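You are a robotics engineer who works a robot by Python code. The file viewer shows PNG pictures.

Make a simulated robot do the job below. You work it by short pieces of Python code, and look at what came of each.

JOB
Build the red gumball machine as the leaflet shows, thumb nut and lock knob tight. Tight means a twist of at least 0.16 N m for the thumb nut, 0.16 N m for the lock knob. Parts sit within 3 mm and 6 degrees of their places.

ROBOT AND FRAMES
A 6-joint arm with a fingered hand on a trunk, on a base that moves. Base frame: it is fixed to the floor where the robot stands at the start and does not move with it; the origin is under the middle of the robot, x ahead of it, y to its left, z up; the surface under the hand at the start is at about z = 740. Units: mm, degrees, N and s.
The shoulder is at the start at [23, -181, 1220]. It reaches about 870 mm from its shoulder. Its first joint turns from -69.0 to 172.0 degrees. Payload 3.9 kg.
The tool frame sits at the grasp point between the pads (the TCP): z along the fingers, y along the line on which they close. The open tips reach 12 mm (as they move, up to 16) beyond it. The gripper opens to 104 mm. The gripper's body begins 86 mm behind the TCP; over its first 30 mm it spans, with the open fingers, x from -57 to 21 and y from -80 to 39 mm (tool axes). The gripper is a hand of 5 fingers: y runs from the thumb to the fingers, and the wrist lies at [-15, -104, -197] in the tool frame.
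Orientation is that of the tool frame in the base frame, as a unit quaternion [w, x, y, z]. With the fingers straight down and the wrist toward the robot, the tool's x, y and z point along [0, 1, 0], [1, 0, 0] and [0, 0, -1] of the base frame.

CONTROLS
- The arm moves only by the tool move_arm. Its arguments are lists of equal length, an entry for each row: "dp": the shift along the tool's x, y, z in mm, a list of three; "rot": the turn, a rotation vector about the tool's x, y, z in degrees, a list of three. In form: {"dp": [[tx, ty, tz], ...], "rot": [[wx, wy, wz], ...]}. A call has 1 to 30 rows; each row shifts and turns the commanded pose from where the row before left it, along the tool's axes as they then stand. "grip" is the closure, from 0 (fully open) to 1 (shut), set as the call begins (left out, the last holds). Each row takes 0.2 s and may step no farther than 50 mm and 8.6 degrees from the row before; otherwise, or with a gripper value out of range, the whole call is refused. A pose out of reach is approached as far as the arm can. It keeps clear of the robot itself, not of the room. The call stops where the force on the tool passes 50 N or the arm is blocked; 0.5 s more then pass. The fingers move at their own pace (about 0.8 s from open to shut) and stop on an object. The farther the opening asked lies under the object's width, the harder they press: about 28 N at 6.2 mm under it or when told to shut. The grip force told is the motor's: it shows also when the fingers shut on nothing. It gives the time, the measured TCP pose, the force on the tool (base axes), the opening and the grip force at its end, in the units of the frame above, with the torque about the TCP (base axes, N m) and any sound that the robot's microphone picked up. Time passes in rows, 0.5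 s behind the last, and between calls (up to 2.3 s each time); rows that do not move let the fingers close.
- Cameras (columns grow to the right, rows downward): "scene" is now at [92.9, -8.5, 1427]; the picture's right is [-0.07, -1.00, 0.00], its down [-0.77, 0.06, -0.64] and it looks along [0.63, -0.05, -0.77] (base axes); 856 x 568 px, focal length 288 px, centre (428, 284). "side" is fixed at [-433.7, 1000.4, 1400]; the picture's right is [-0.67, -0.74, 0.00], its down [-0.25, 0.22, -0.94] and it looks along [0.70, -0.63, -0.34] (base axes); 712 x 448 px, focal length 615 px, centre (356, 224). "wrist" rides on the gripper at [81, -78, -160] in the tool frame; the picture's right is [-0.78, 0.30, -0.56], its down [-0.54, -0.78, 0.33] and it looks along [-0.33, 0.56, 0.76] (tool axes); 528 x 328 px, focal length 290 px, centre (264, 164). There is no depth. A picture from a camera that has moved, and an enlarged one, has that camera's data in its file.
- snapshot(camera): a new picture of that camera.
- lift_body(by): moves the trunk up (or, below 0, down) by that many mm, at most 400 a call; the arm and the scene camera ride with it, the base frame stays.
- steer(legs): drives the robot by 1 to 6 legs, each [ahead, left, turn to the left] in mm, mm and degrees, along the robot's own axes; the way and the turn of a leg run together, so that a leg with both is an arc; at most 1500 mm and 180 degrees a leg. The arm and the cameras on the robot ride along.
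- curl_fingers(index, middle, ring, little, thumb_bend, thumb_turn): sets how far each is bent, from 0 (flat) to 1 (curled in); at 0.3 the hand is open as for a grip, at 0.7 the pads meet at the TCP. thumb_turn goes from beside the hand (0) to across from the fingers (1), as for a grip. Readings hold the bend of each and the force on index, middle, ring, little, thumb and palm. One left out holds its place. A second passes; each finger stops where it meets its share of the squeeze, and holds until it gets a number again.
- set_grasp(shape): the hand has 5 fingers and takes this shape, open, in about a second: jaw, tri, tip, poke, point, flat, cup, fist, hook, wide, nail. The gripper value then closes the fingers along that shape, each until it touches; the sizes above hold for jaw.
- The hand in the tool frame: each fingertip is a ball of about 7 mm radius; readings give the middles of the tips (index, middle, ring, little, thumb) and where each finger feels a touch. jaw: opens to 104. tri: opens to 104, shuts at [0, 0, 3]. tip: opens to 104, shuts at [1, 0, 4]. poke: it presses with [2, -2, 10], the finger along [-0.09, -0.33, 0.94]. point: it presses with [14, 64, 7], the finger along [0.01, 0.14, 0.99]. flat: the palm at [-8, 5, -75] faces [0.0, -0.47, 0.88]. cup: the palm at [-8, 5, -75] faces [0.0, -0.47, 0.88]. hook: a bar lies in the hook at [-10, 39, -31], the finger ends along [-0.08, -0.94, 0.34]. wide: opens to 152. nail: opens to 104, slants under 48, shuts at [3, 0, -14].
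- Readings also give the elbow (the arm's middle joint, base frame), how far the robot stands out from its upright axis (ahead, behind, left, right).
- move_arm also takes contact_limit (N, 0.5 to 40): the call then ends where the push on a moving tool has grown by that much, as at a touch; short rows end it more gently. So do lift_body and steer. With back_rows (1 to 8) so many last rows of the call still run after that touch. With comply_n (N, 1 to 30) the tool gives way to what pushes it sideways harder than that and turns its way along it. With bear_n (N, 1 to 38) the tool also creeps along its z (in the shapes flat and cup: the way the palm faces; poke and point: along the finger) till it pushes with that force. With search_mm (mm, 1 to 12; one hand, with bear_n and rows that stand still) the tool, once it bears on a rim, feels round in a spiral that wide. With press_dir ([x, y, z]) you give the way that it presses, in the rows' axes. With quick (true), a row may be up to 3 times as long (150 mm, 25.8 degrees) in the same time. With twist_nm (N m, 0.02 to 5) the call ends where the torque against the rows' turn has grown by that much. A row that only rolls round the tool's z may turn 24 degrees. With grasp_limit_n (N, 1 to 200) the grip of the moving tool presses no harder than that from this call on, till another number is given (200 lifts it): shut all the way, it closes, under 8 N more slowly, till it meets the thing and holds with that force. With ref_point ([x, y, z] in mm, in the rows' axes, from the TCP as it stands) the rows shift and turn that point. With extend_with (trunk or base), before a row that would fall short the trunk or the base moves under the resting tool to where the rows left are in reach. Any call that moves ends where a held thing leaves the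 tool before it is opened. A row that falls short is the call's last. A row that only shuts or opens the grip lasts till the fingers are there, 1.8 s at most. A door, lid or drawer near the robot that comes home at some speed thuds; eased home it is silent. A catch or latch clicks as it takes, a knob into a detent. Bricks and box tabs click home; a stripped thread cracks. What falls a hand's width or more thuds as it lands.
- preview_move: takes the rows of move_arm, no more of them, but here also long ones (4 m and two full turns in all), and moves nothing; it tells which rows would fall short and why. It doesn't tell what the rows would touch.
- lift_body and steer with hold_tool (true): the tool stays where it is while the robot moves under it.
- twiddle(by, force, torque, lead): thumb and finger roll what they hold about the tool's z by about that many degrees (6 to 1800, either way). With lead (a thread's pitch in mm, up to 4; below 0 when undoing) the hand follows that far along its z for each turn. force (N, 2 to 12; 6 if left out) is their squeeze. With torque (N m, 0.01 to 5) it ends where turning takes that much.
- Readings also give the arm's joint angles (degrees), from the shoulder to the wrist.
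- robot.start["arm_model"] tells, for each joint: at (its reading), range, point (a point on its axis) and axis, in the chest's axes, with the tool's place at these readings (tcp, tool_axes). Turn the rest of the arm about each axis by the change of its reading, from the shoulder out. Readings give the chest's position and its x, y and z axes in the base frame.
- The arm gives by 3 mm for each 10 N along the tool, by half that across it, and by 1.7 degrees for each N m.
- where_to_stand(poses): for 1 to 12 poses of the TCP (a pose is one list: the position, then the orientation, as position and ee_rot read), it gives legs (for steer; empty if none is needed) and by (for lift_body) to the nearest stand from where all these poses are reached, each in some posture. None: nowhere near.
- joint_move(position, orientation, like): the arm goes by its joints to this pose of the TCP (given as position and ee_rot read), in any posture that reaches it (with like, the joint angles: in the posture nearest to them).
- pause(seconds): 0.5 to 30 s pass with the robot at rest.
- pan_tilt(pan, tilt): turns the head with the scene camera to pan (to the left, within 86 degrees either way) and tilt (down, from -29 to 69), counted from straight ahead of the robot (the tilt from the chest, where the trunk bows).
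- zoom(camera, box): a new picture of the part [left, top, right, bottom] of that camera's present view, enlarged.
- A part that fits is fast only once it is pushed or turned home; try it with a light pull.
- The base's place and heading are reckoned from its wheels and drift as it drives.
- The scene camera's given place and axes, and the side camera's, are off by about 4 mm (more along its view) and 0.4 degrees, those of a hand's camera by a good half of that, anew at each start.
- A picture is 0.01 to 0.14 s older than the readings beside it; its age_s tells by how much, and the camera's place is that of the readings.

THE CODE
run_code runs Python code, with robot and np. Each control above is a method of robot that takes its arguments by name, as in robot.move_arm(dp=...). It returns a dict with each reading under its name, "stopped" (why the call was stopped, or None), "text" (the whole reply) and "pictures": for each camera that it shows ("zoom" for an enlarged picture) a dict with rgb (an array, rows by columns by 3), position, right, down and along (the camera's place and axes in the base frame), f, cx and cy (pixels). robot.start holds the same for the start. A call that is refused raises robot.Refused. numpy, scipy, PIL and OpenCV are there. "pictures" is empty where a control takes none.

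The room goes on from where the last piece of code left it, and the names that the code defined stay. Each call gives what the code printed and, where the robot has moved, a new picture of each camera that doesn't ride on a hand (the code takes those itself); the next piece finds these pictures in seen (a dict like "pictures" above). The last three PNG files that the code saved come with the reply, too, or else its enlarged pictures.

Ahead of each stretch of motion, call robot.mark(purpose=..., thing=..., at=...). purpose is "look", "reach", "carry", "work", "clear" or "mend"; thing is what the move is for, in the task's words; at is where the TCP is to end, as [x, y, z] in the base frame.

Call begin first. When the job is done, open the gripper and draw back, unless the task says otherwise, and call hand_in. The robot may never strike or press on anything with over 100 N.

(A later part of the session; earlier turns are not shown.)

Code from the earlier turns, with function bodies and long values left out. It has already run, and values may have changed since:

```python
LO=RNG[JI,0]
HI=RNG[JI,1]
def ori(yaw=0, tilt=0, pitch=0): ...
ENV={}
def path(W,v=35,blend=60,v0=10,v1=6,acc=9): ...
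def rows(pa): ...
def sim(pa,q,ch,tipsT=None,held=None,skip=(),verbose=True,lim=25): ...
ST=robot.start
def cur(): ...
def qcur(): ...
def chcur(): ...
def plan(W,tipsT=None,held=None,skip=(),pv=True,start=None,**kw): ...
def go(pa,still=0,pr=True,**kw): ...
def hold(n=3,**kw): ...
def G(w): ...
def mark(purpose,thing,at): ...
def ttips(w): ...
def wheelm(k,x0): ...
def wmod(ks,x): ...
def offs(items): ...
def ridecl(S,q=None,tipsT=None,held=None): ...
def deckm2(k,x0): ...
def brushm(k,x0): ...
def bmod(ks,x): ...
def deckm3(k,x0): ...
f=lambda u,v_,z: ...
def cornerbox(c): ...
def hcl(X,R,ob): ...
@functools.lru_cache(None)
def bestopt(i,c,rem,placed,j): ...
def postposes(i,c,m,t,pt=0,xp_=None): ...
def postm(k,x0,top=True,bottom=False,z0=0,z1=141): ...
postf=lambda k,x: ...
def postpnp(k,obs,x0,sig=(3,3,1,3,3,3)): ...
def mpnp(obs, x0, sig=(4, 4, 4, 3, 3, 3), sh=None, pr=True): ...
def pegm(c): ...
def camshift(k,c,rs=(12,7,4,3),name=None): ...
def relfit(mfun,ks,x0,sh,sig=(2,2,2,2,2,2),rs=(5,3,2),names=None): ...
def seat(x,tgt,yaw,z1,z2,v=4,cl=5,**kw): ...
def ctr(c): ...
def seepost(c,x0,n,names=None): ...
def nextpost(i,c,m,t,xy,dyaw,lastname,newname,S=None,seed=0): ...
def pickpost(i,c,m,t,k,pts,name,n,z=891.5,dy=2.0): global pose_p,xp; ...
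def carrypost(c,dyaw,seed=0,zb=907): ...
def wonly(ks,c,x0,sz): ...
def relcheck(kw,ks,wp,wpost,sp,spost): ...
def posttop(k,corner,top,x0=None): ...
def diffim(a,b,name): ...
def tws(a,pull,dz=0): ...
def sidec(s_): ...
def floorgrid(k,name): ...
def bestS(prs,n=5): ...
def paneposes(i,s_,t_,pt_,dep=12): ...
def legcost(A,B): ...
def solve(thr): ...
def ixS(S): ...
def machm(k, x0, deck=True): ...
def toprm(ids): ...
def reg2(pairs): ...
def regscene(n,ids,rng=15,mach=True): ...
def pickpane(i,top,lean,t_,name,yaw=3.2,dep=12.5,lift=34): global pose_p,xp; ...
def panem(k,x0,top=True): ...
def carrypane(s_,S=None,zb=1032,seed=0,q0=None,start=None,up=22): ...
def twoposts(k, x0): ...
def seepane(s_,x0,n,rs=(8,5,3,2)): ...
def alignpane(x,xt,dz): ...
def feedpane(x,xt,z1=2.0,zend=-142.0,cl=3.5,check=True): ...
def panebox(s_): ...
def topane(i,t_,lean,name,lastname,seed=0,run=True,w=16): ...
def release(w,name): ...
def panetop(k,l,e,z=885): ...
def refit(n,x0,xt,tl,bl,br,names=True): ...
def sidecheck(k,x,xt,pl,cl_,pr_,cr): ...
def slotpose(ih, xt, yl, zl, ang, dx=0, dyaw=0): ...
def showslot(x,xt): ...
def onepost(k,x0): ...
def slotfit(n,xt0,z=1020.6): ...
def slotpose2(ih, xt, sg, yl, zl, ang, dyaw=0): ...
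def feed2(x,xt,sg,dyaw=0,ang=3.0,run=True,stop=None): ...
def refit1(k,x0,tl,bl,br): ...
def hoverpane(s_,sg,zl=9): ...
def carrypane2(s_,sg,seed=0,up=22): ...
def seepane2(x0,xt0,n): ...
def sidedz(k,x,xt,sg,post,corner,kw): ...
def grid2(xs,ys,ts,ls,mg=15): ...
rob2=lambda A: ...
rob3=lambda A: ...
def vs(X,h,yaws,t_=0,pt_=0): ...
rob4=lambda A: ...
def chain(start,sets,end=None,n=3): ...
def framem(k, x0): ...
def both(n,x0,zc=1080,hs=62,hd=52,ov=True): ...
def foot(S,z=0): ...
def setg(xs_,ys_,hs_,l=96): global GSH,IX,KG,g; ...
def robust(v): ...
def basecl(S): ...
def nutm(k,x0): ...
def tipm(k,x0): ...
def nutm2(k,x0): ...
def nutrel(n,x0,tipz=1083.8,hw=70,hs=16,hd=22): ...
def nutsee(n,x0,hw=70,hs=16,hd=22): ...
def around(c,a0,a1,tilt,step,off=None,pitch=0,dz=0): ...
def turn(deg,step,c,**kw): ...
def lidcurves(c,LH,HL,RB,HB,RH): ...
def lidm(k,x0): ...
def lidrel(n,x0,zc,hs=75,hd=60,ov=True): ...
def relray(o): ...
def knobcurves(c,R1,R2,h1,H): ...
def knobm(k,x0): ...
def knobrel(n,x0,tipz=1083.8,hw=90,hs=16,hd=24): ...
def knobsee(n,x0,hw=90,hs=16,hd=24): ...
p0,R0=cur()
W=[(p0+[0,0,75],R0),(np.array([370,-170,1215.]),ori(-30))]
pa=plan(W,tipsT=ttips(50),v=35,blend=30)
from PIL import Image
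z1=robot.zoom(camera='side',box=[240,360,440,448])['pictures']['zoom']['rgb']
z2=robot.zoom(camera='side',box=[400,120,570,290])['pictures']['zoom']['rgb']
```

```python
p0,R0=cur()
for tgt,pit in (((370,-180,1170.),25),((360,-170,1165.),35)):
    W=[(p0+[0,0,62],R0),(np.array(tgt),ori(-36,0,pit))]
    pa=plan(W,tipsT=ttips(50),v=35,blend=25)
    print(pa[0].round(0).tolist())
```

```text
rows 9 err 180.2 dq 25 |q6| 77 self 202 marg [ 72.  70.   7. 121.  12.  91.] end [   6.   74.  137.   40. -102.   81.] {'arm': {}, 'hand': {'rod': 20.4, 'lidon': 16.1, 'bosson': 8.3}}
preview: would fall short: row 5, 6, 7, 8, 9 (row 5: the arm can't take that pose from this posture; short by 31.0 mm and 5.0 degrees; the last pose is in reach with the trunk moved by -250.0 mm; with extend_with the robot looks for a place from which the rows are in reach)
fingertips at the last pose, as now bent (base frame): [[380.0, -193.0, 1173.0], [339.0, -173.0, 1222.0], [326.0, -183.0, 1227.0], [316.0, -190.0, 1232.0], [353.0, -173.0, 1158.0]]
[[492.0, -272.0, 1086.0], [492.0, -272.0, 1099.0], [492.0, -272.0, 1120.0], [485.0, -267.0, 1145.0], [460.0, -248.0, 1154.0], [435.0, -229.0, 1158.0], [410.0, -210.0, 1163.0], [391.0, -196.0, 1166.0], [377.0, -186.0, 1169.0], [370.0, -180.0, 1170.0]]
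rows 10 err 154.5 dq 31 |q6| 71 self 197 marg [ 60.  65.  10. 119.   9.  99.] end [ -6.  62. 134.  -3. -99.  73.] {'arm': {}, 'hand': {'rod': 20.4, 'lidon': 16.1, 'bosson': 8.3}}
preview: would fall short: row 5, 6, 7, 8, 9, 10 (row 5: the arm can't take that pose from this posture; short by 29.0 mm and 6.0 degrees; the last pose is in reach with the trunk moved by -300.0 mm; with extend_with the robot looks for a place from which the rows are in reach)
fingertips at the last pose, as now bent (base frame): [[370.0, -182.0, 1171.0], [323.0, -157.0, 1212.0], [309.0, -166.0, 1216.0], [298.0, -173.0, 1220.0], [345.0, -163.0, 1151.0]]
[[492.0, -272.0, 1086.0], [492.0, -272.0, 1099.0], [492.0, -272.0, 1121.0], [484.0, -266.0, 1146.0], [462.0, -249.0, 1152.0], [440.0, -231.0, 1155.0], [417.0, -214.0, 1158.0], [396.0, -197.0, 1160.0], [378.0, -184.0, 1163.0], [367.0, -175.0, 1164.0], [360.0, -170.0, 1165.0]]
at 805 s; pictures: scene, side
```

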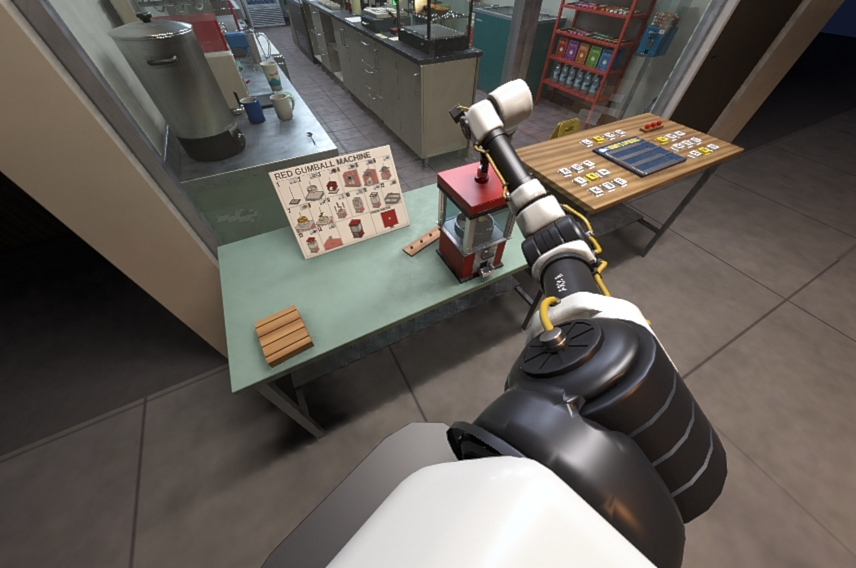

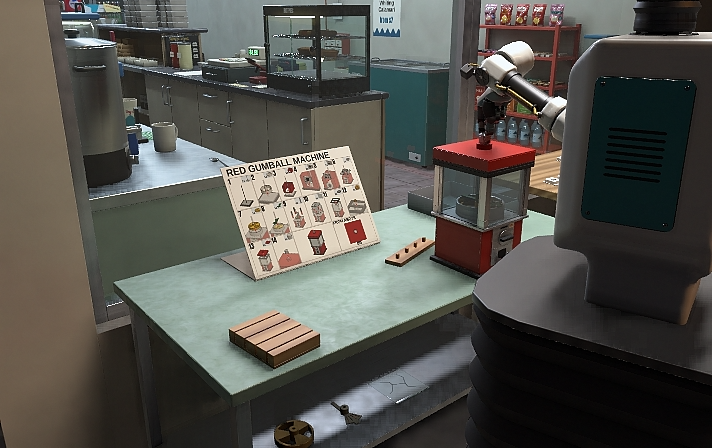

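```python
p0,R0=cur()
print(LO,HI)
res=[]
for dx,dy in ((0,0),(-40,0),(-80,0),(0,60),(-40,60),(-60,-60),(-100,-80),(0,120),(40,120),(-30,150)):
  for dz in (90,130):
    for yaw in (-36,-15,-55):
      for pit in (0,20):
        W=[(p0+[0,0,60],R0),(p0+[dx,dy,dz],ori(yaw,0,pit))]
        pa=path([cur()]+W,v=35,blend=25)
        o=sim(pa,qcur(),chcur(),verbose=False)
        if o['err']<1.5: res.append((dx,dy,dz,yaw,pit,round(o['marg'].min()),round(o['dq']),o['q'].round().tolist()))
for r in res: print(r)
```

```text
[ -66.  -23.    2. -164. -115. -172.] [170. 147. 144. 164. 115. 172.]
(0, 0, 90, -36, 0, 23, 6, [58.0, 52.0, 63.0, 18.0, -92.0, 19.0])
(0, 0, 90, -36, 20, 30, 7, [21.0, 70.0, 89.0, 28.0, -71.0, 48.0])
(0, 0, 90, -15, 0, 26, 6, [59.0, 56.0, 60.0, 33.0, -89.0, -1.0])
(0, 0, 90, -55, 0, 21, 7, [62.0, 46.0, 58.0, 1.0, -94.0, 33.0])
(0, 0, 90, -55, 20, 28, 5, [40.0, 51.0, 80.0, -1.0, -86.0, 47.0])
(0, 0, 130, -36, 0, 21, 7, [68.0, 49.0, 58.0, 12.0, -94.0, 14.0])
(0, 0, 130, -36, 20, 29, 6, [33.0, 66.0, 87.0, 26.0, -78.0, 40.0])
(0, 0, 130, -15, 0, 22, 8, [70.0, 53.0, 55.0, 26.0, -93.0, -6.0])
(0, 0, 130, -55, 0, 19, 8, [71.0, 44.0, 53.0, -4.0, -96.0, 29.0])
(0, 0, 130, -55, 20, 26, 6, [47.0, 50.0, 78.0, -3.0, -89.0, 41.0])
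(-40, 0, 90, -36, 0, 21, 4, [41.0, 64.0, 79.0, 34.0, -94.0, 30.0])
(-40, 0, 90, -15, 0, 27, 7, [38.0, 70.0, 77.0, 53.0, -86.0, 12.0])
(-40, 0, 90, -55, 0, 14, 5, [49.0, 54.0, 74.0, 14.0, -101.0, 40.0])
(-40, 0, 90, -55, 20, 26, 8, [23.0, 66.0, 94.0, 14.0, -89.0, 61.0])
(-40, 0, 130, -36, 0, 15, 5, [54.0, 59.0, 74.0, 26.0, -100.0, 23.0])
(-40, 0, 130, -15, 0, 20, 6, [53.0, 64.0, 72.0, 44.0, -95.0, 5.0])
(-40, 0, 130, -55, 0, 11, 5, [59.0, 51.0, 70.0, 7.0, -104.0, 33.0])
(-40, 0, 130, -55, 20, 22, 7, [33.0, 62.0, 91.0, 10.0, -93.0, 52.0])
(-80, 0, 90, -55, 0, 16, 8, [27.0, 73.0, 90.0, 38.0, -99.0, 58.0])
(-80, 0, 130, -55, 0, 7, 6, [44.0, 64.0, 85.0, 26.0, -108.0, 45.0])
(0, 60, 90, -36, 0, 16, 5, [53.0, 49.0, 75.0, 17.0, -99.0, 26.0])
(0, 60, 90, -36, 20, 29, 10, [26.0, 61.0, 96.0, 19.0, -81.0, 48.0])
(0, 60, 90, -15, 0, 21, 5, [51.0, 55.0, 76.0, 36.0, -94.0, 10.0])
(0, 60, 90, -55, 0, 12, 7, [58.0, 42.0, 69.0, -0.0, -103.0, 38.0])
(0, 60, 90, -55, 20, 22, 7, [41.0, 44.0, 86.0, -8.0, -93.0, 47.0])
(0, 60, 130, -36, 0, 13, 5, [61.0, 46.0, 71.0, 12.0, -102.0, 21.0])
(0, 60, 130, -36, 20, 28, 9, [35.0, 58.0, 95.0, 18.0, -87.0, 41.0])
(0, 60, 130, -15, 0, 16, 5, [60.0, 52.0, 72.0, 30.0, -99.0, 6.0])
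(0, 60, 130, -55, 0, 11, 8, [65.0, 40.0, 65.0, -5.0, -104.0, 33.0])
(0, 60, 130, -55, 20, 19, 8, [48.0, 43.0, 85.0, -10.0, -96.0, 41.0])
(-40, 60, 90, -36, 0, 15, 7, [39.0, 60.0, 89.0, 32.0, -100.0, 37.0])
(-40, 60, 90, -15, 0, 25, 8, [31.0, 72.0, 90.0, 55.0, -87.0, 24.0])
(-40, 60, 90, -55, 0, 6, 7, [47.0, 50.0, 84.0, 11.0, -109.0, 44.0])
(-40, 60, 90, -55, 20, 17, 9, [29.0, 54.0, 99.0, 2.0, -98.0, 55.0])
(-40, 60, 130, -36, 0, 8, 6, [50.0, 56.0, 86.0, 26.0, -107.0, 30.0])
(-40, 60, 130, -15, 0, 17, 6, [45.0, 65.0, 86.0, 47.0, -98.0, 17.0])
(-40, 60, 130, -55, 0, 3, 7, [56.0, 47.0, 80.0, 5.0, -112.0, 38.0])
(-40, 60, 130, -55, 20, 13, 8, [38.0, 51.0, 97.0, -0.0, -102.0, 48.0])
(-60, -60, 90, -36, 0, 27, 5, [39.0, 70.0, 71.0, 42.0, -87.0, 25.0])
(-60, -60, 90, -15, 0, 28, 9, [41.0, 73.0, 66.0, 56.0, -83.0, 2.0])
(-60, -60, 90, -55, 0, 20, 4, [48.0, 62.0, 68.0, 21.0, -95.0, 37.0])
(-60, -60, 130, -36, 0, 21, 4, [55.0, 64.0, 66.0, 30.0, -94.0, 16.0])
(-60, -60, 130, -15, 0, 22, 7, [59.0, 66.0, 60.0, 43.0, -93.0, -5.0])
(-60, -60, 130, -55, 0, 17, 5, [60.0, 58.0, 63.0, 12.0, -98.0, 29.0])
(-100, -80, 130, -55, 0, 18, 4, [41.0, 73.0, 74.0, 34.0, -97.0, 40.0])
(0, 120, 90, -36, 0, 10, 5, [51.0, 43.0, 83.0, 12.0, -105.0, 30.0])
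(0, 120, 90, -36, 20, 25, 10, [32.0, 49.0, 101.0, 8.0, -90.0, 43.0])
(0, 120, 90, -15, 0, 16, 5, [48.0, 50.0, 86.0, 33.0, -99.0, 17.0])
(0, 120, 90, -55, 0, 6, 8, [56.0, 36.0, 76.0, -5.0, -109.0, 40.0])
(0, 120, 90, -55, 20, 17, 10, [43.0, 35.0, 90.0, -17.0, -98.0, 44.0])
(0, 120, 130, -36, 0, 7, 6, [59.0, 41.0, 80.0, 8.0, -108.0, 25.0])
(0, 120, 130, -36, 20, 20, 10, [40.0, 47.0, 99.0, 7.0, -95.0, 37.0])
(0, 120, 130, -15, 0, 10, 4, [57.0, 48.0, 82.0, 28.0, -105.0, 13.0])
(0, 120, 130, -15, 20, 28, 9, [21.0, 75.0, 104.0, 42.0, -70.0, 43.0])
(0, 120, 130, -55, 0, 4, 8, [63.0, 35.0, 73.0, -9.0, -111.0, 36.0])
(0, 120, 130, -55, 20, 15, 10, [49.0, 34.0, 88.0, -19.0, -100.0, 40.0])
(40, 120, 90, -36, 0, 17, 6, [60.0, 37.0, 69.0, 4.0, -98.0, 25.0])
(40, 120, 90, -36, 20, 28, 7, [42.0, 40.0, 89.0, 1.0, -86.0, 35.0])
(40, 120, 90, -15, 0, 19, 5, [59.0, 42.0, 71.0, 22.0, -96.0, 9.0])
(40, 120, 90, -15, 20, 29, 7, [33.0, 55.0, 94.0, 29.0, -74.0, 28.0])
(40, 120, 90, -55, 0, 15, 9, [64.0, 32.0, 62.0, -11.0, -100.0, 39.0])
(40, 120, 90, -55, 20, 23, 10, [50.0, 30.0, 78.0, -22.0, -91.0, 43.0])
(40, 120, 130, -36, 0, 14, 5, [68.0, 35.0, 65.0, 1.0, -101.0, 21.0])
(40, 120, 130, -36, 20, 25, 6, [49.0, 39.0, 87.0, -1.0, -90.0, 31.0])
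(40, 120, 130, -15, 0, 16, 5, [66.0, 40.0, 67.0, 18.0, -99.0, 5.0])
(40, 120, 130, -15, 20, 28, 6, [41.0, 53.0, 92.0, 29.0, -80.0, 23.0])
(40, 120, 130, -55, 0, 13, 9, [71.0, 31.0, 58.0, -14.0, -102.0, 36.0])
(40, 120, 130, -55, 20, 21, 10, [56.0, 30.0, 76.0, -24.0, -93.0, 39.0])
(-30, 150, 90, -36, 0, 3, 7, [45.0, 44.0, 96.0, 16.0, -112.0, 36.0])
(-30, 150, 90, -36, 20, 18, 12, [27.0, 50.0, 111.0, 9.0, -97.0, 48.0])
(-30, 150, 90, -15, 0, 13, 7, [39.0, 55.0, 99.0, 39.0, -102.0, 28.0])
(-30, 150, 90, -55, 20, 10, 11, [39.0, 33.0, 99.0, -20.0, -105.0, 44.0])
(-30, 150, 130, -36, 20, 13, 11, [36.0, 48.0, 109.0, 7.0, -102.0, 41.0])
(-30, 150, 130, -15, 0, 6, 7, [49.0, 51.0, 95.0, 35.0, -109.0, 23.0])
(-30, 150, 130, -55, 20, 8, 11, [46.0, 32.0, 98.0, -21.0, -107.0, 39.0])
at 805 s; pictures: none, as the robot has not moved
```

```python
p0,R0=cur()
end=p0+[-10,90,140]
W=[(p0+[0,0,65],R0),(end,ori(-36,0,15))]
pa=path([cur()]+W,v=35,blend=30)
o=sim(pa,qcur(),chcur(),ttips(50))
dp,rot=rows(pa); t=robot.preview_move(dp=dp,rot=rot)['text']; print(t)
if o['err']<1.5 and 'fall short' not in t.split('\n')[0].replace('no row would fall short','').replace('none would fall short',''):
    mark('clear','lock knob',end)
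    r=hold(1,grip=G(50))
    print(ST['width'],ST['force'],ST['finger forces'])
    if ST['width']>40:
        pa=path([cur()]+W,v=35,blend=30)
        r=go(pa,grip=0.0)
        print(r['text'][:900])
```

```text
rows 8 err 0.0 dq 8 |q6| 80 self 198 marg [103.  75.  49. 136.  18. 136.] end [ 43.  52.  95.  15. -97.  36.] {'arm': {}, 'hand': {'rod': 20.4, 'lidon': 16.1, 'bosson': 8.3}}
every row is in reach
fingertips at the last pose, as now bent (base frame): [[492.0, -201.0, 1226.0], [459.0, -187.0, 1282.0], [446.0, -197.0, 1288.0], [436.0, -205.0, 1293.0], [463.0, -179.0, 1218.0]]
t 806.2 p [ 491.5 -271.6 1085.6] ytp [-36.6   0.9   1.8] F [-0.5, -0.7, 0.3] M [-0.01, 0.02, 0.0] w 50.4 ff [0.1, 0.0, 0.1, 0.0, 0.0, 0.1]  {'mean force': [-0.88, -0.06, -0.32]}
50.4 [-0.5, -0.7, 0.3] [0.1, 0.0, 0.1, 0.0, 0.0, 0.1]
t 809.1 p [ 484.1 -182.  1226.3] ytp [-36.   -0.1  15. ] F [0.2, -0.7, -0.2] M [0.02, -0.02, -0.01] w 98.9 ff [0.0, 0.0, 0.0, 0.0, 0.1, 0.0]  
time_s: 809.1
position: [478.5, -191.8, 1226.3]
ee_rot: [0.118, 0.893, 0.431, 0.056]
force: [0.2, -0.7, -0.2]
moment: [0.02, -0.02, -0.01]
width: 98.9
finger_force: 0.1
shape: tip
bend: [0.3, 0.93, 0.95, 0.96, 0.33, 0.97]
finger forces: [0.0, 0.0, 0.0, 0.0, 0.1, 0.0]
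fingertips: [[0.5, 57.3, 1.1], [-8.7, -4.3, -46.7], [-25.2, -7.5, -56.2], [-36.1, -7.6, -61.8], [-0.4, -60.1, 2.6]]
joint angles: [43.0, 52.1, 0.0, 95.6, 15.0, -97.5, 35.9]
elbow: [142.1, -97.6, 1153.9]
joints allow a turn about the tool's z of: [80.0, -100.0]
trunk travel left (down, up): [-389.0, 68.0]
robot x, y, heading: [-115.9, 303.1, 11.5]
stands out: [531.0, 325.0, 284.0, 657.0]
chest position: [-139.4, 294.9, 1288.7]
chest axes: [[0.9802, 0.1975, -0.0139], [-0.1975, 0.9803, 0.002], [0.014, 0.0008, 0.9999]]
head pan, tilt: [-44.9, 50.0]
at 809 s; pictures: scene, side
```

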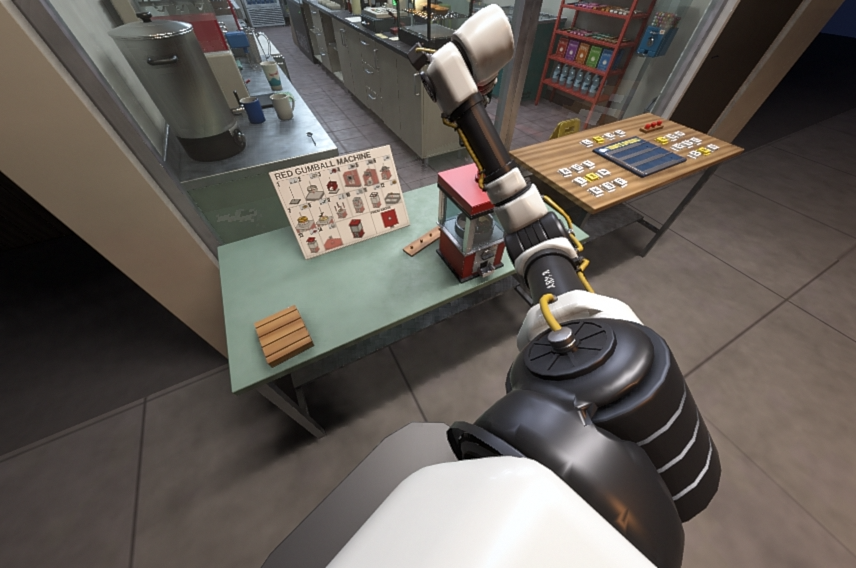

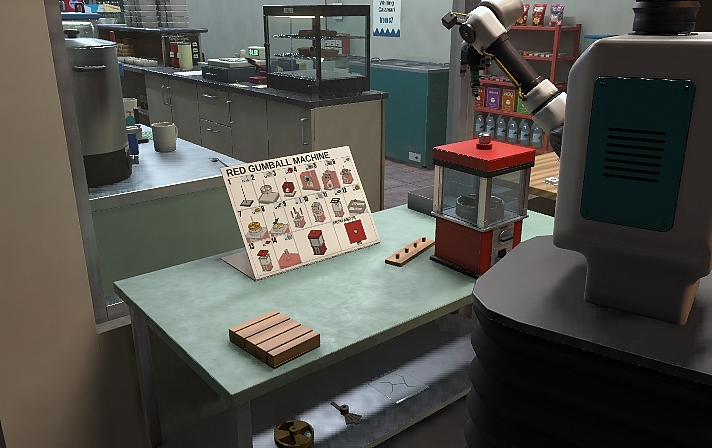

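```python
a=robot.zoom(camera='side',box=[425,115,545,191])['pictures']['zoom']['rgb']
b=robot.zoom(camera='scene',box=[400,155,590,290])['pictures']['zoom']['rgb']
c=robot.zoom(camera='side',box=[215,140,395,285])['pictures']['zoom']['rgb']
w=robot.snapshot(camera='wrist')['pictures']['wrist']['rgb']
d=robot.zoom(camera='side',box=[400,120,570,290])['pictures']['zoom']['rgb']
Image.fromarray(np.hstack([a,d])).save('g1.png')
Image.fromarray(b).save('g2.png')
cc=np.zeros((448,712+528,3),np.uint8); cc[:,:712]=c; cc[:328,712:]=w
Image.fromarray(cc).save('g3.png')
```

```text
at 809 s; pictures: g1.png, g2.png, g3.png
```

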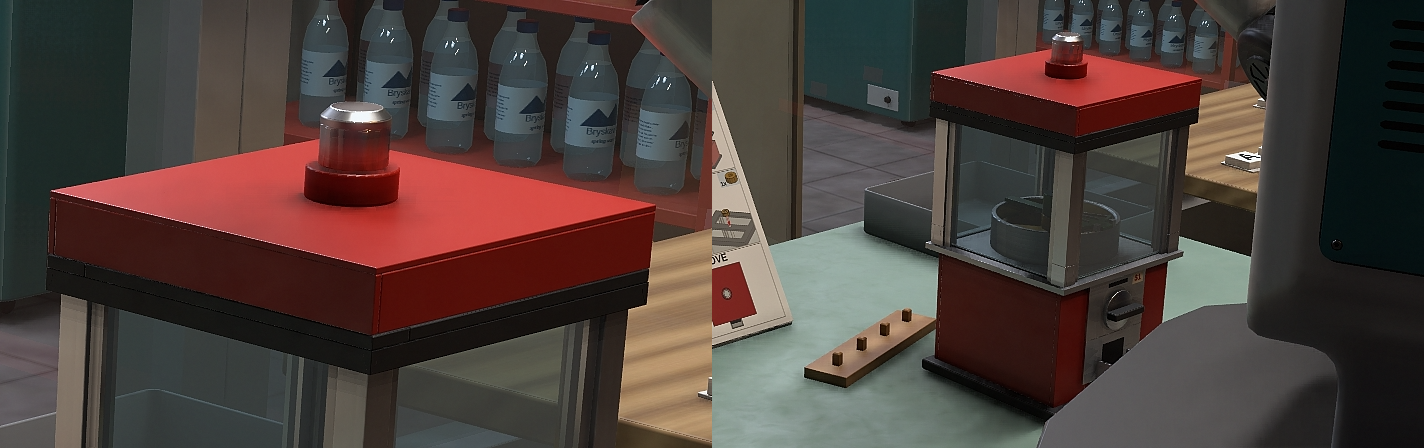

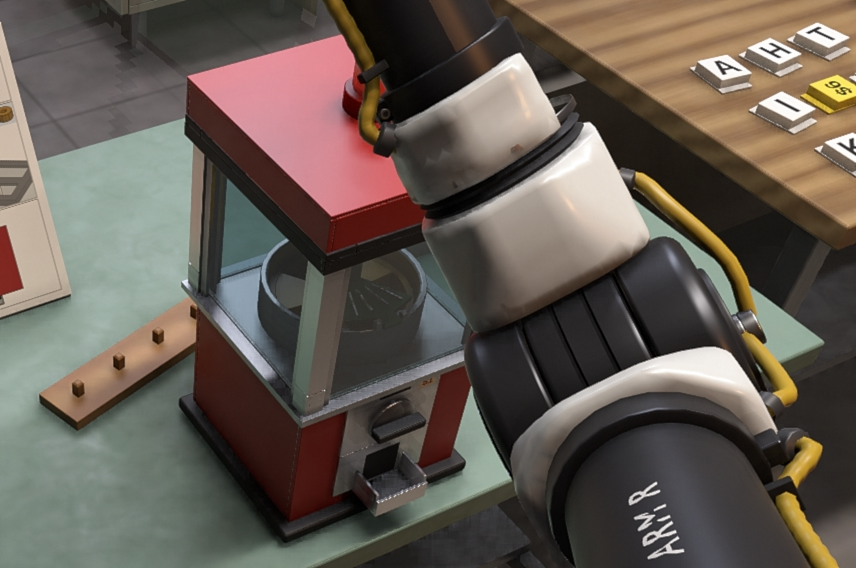

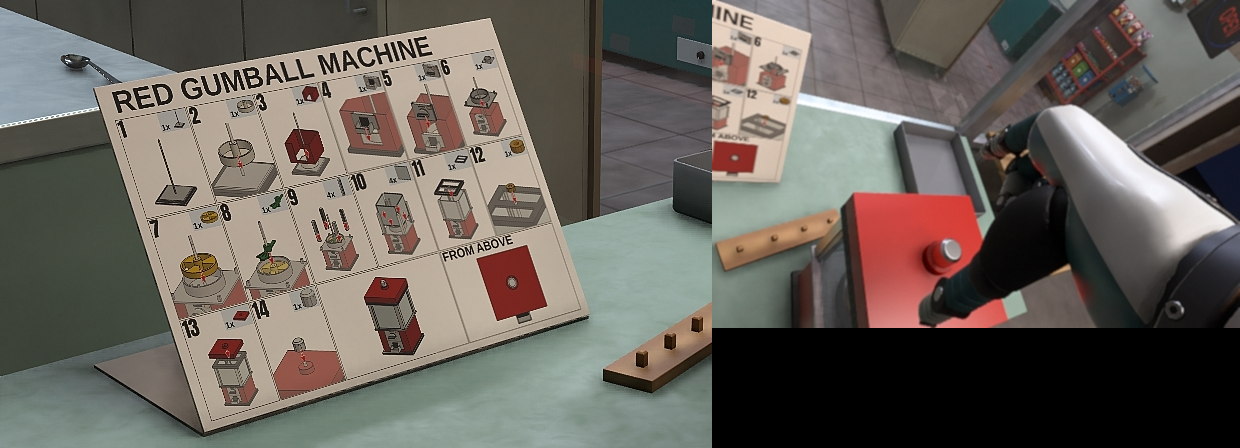

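Request:
hand_in()

```text
Handed in.
```

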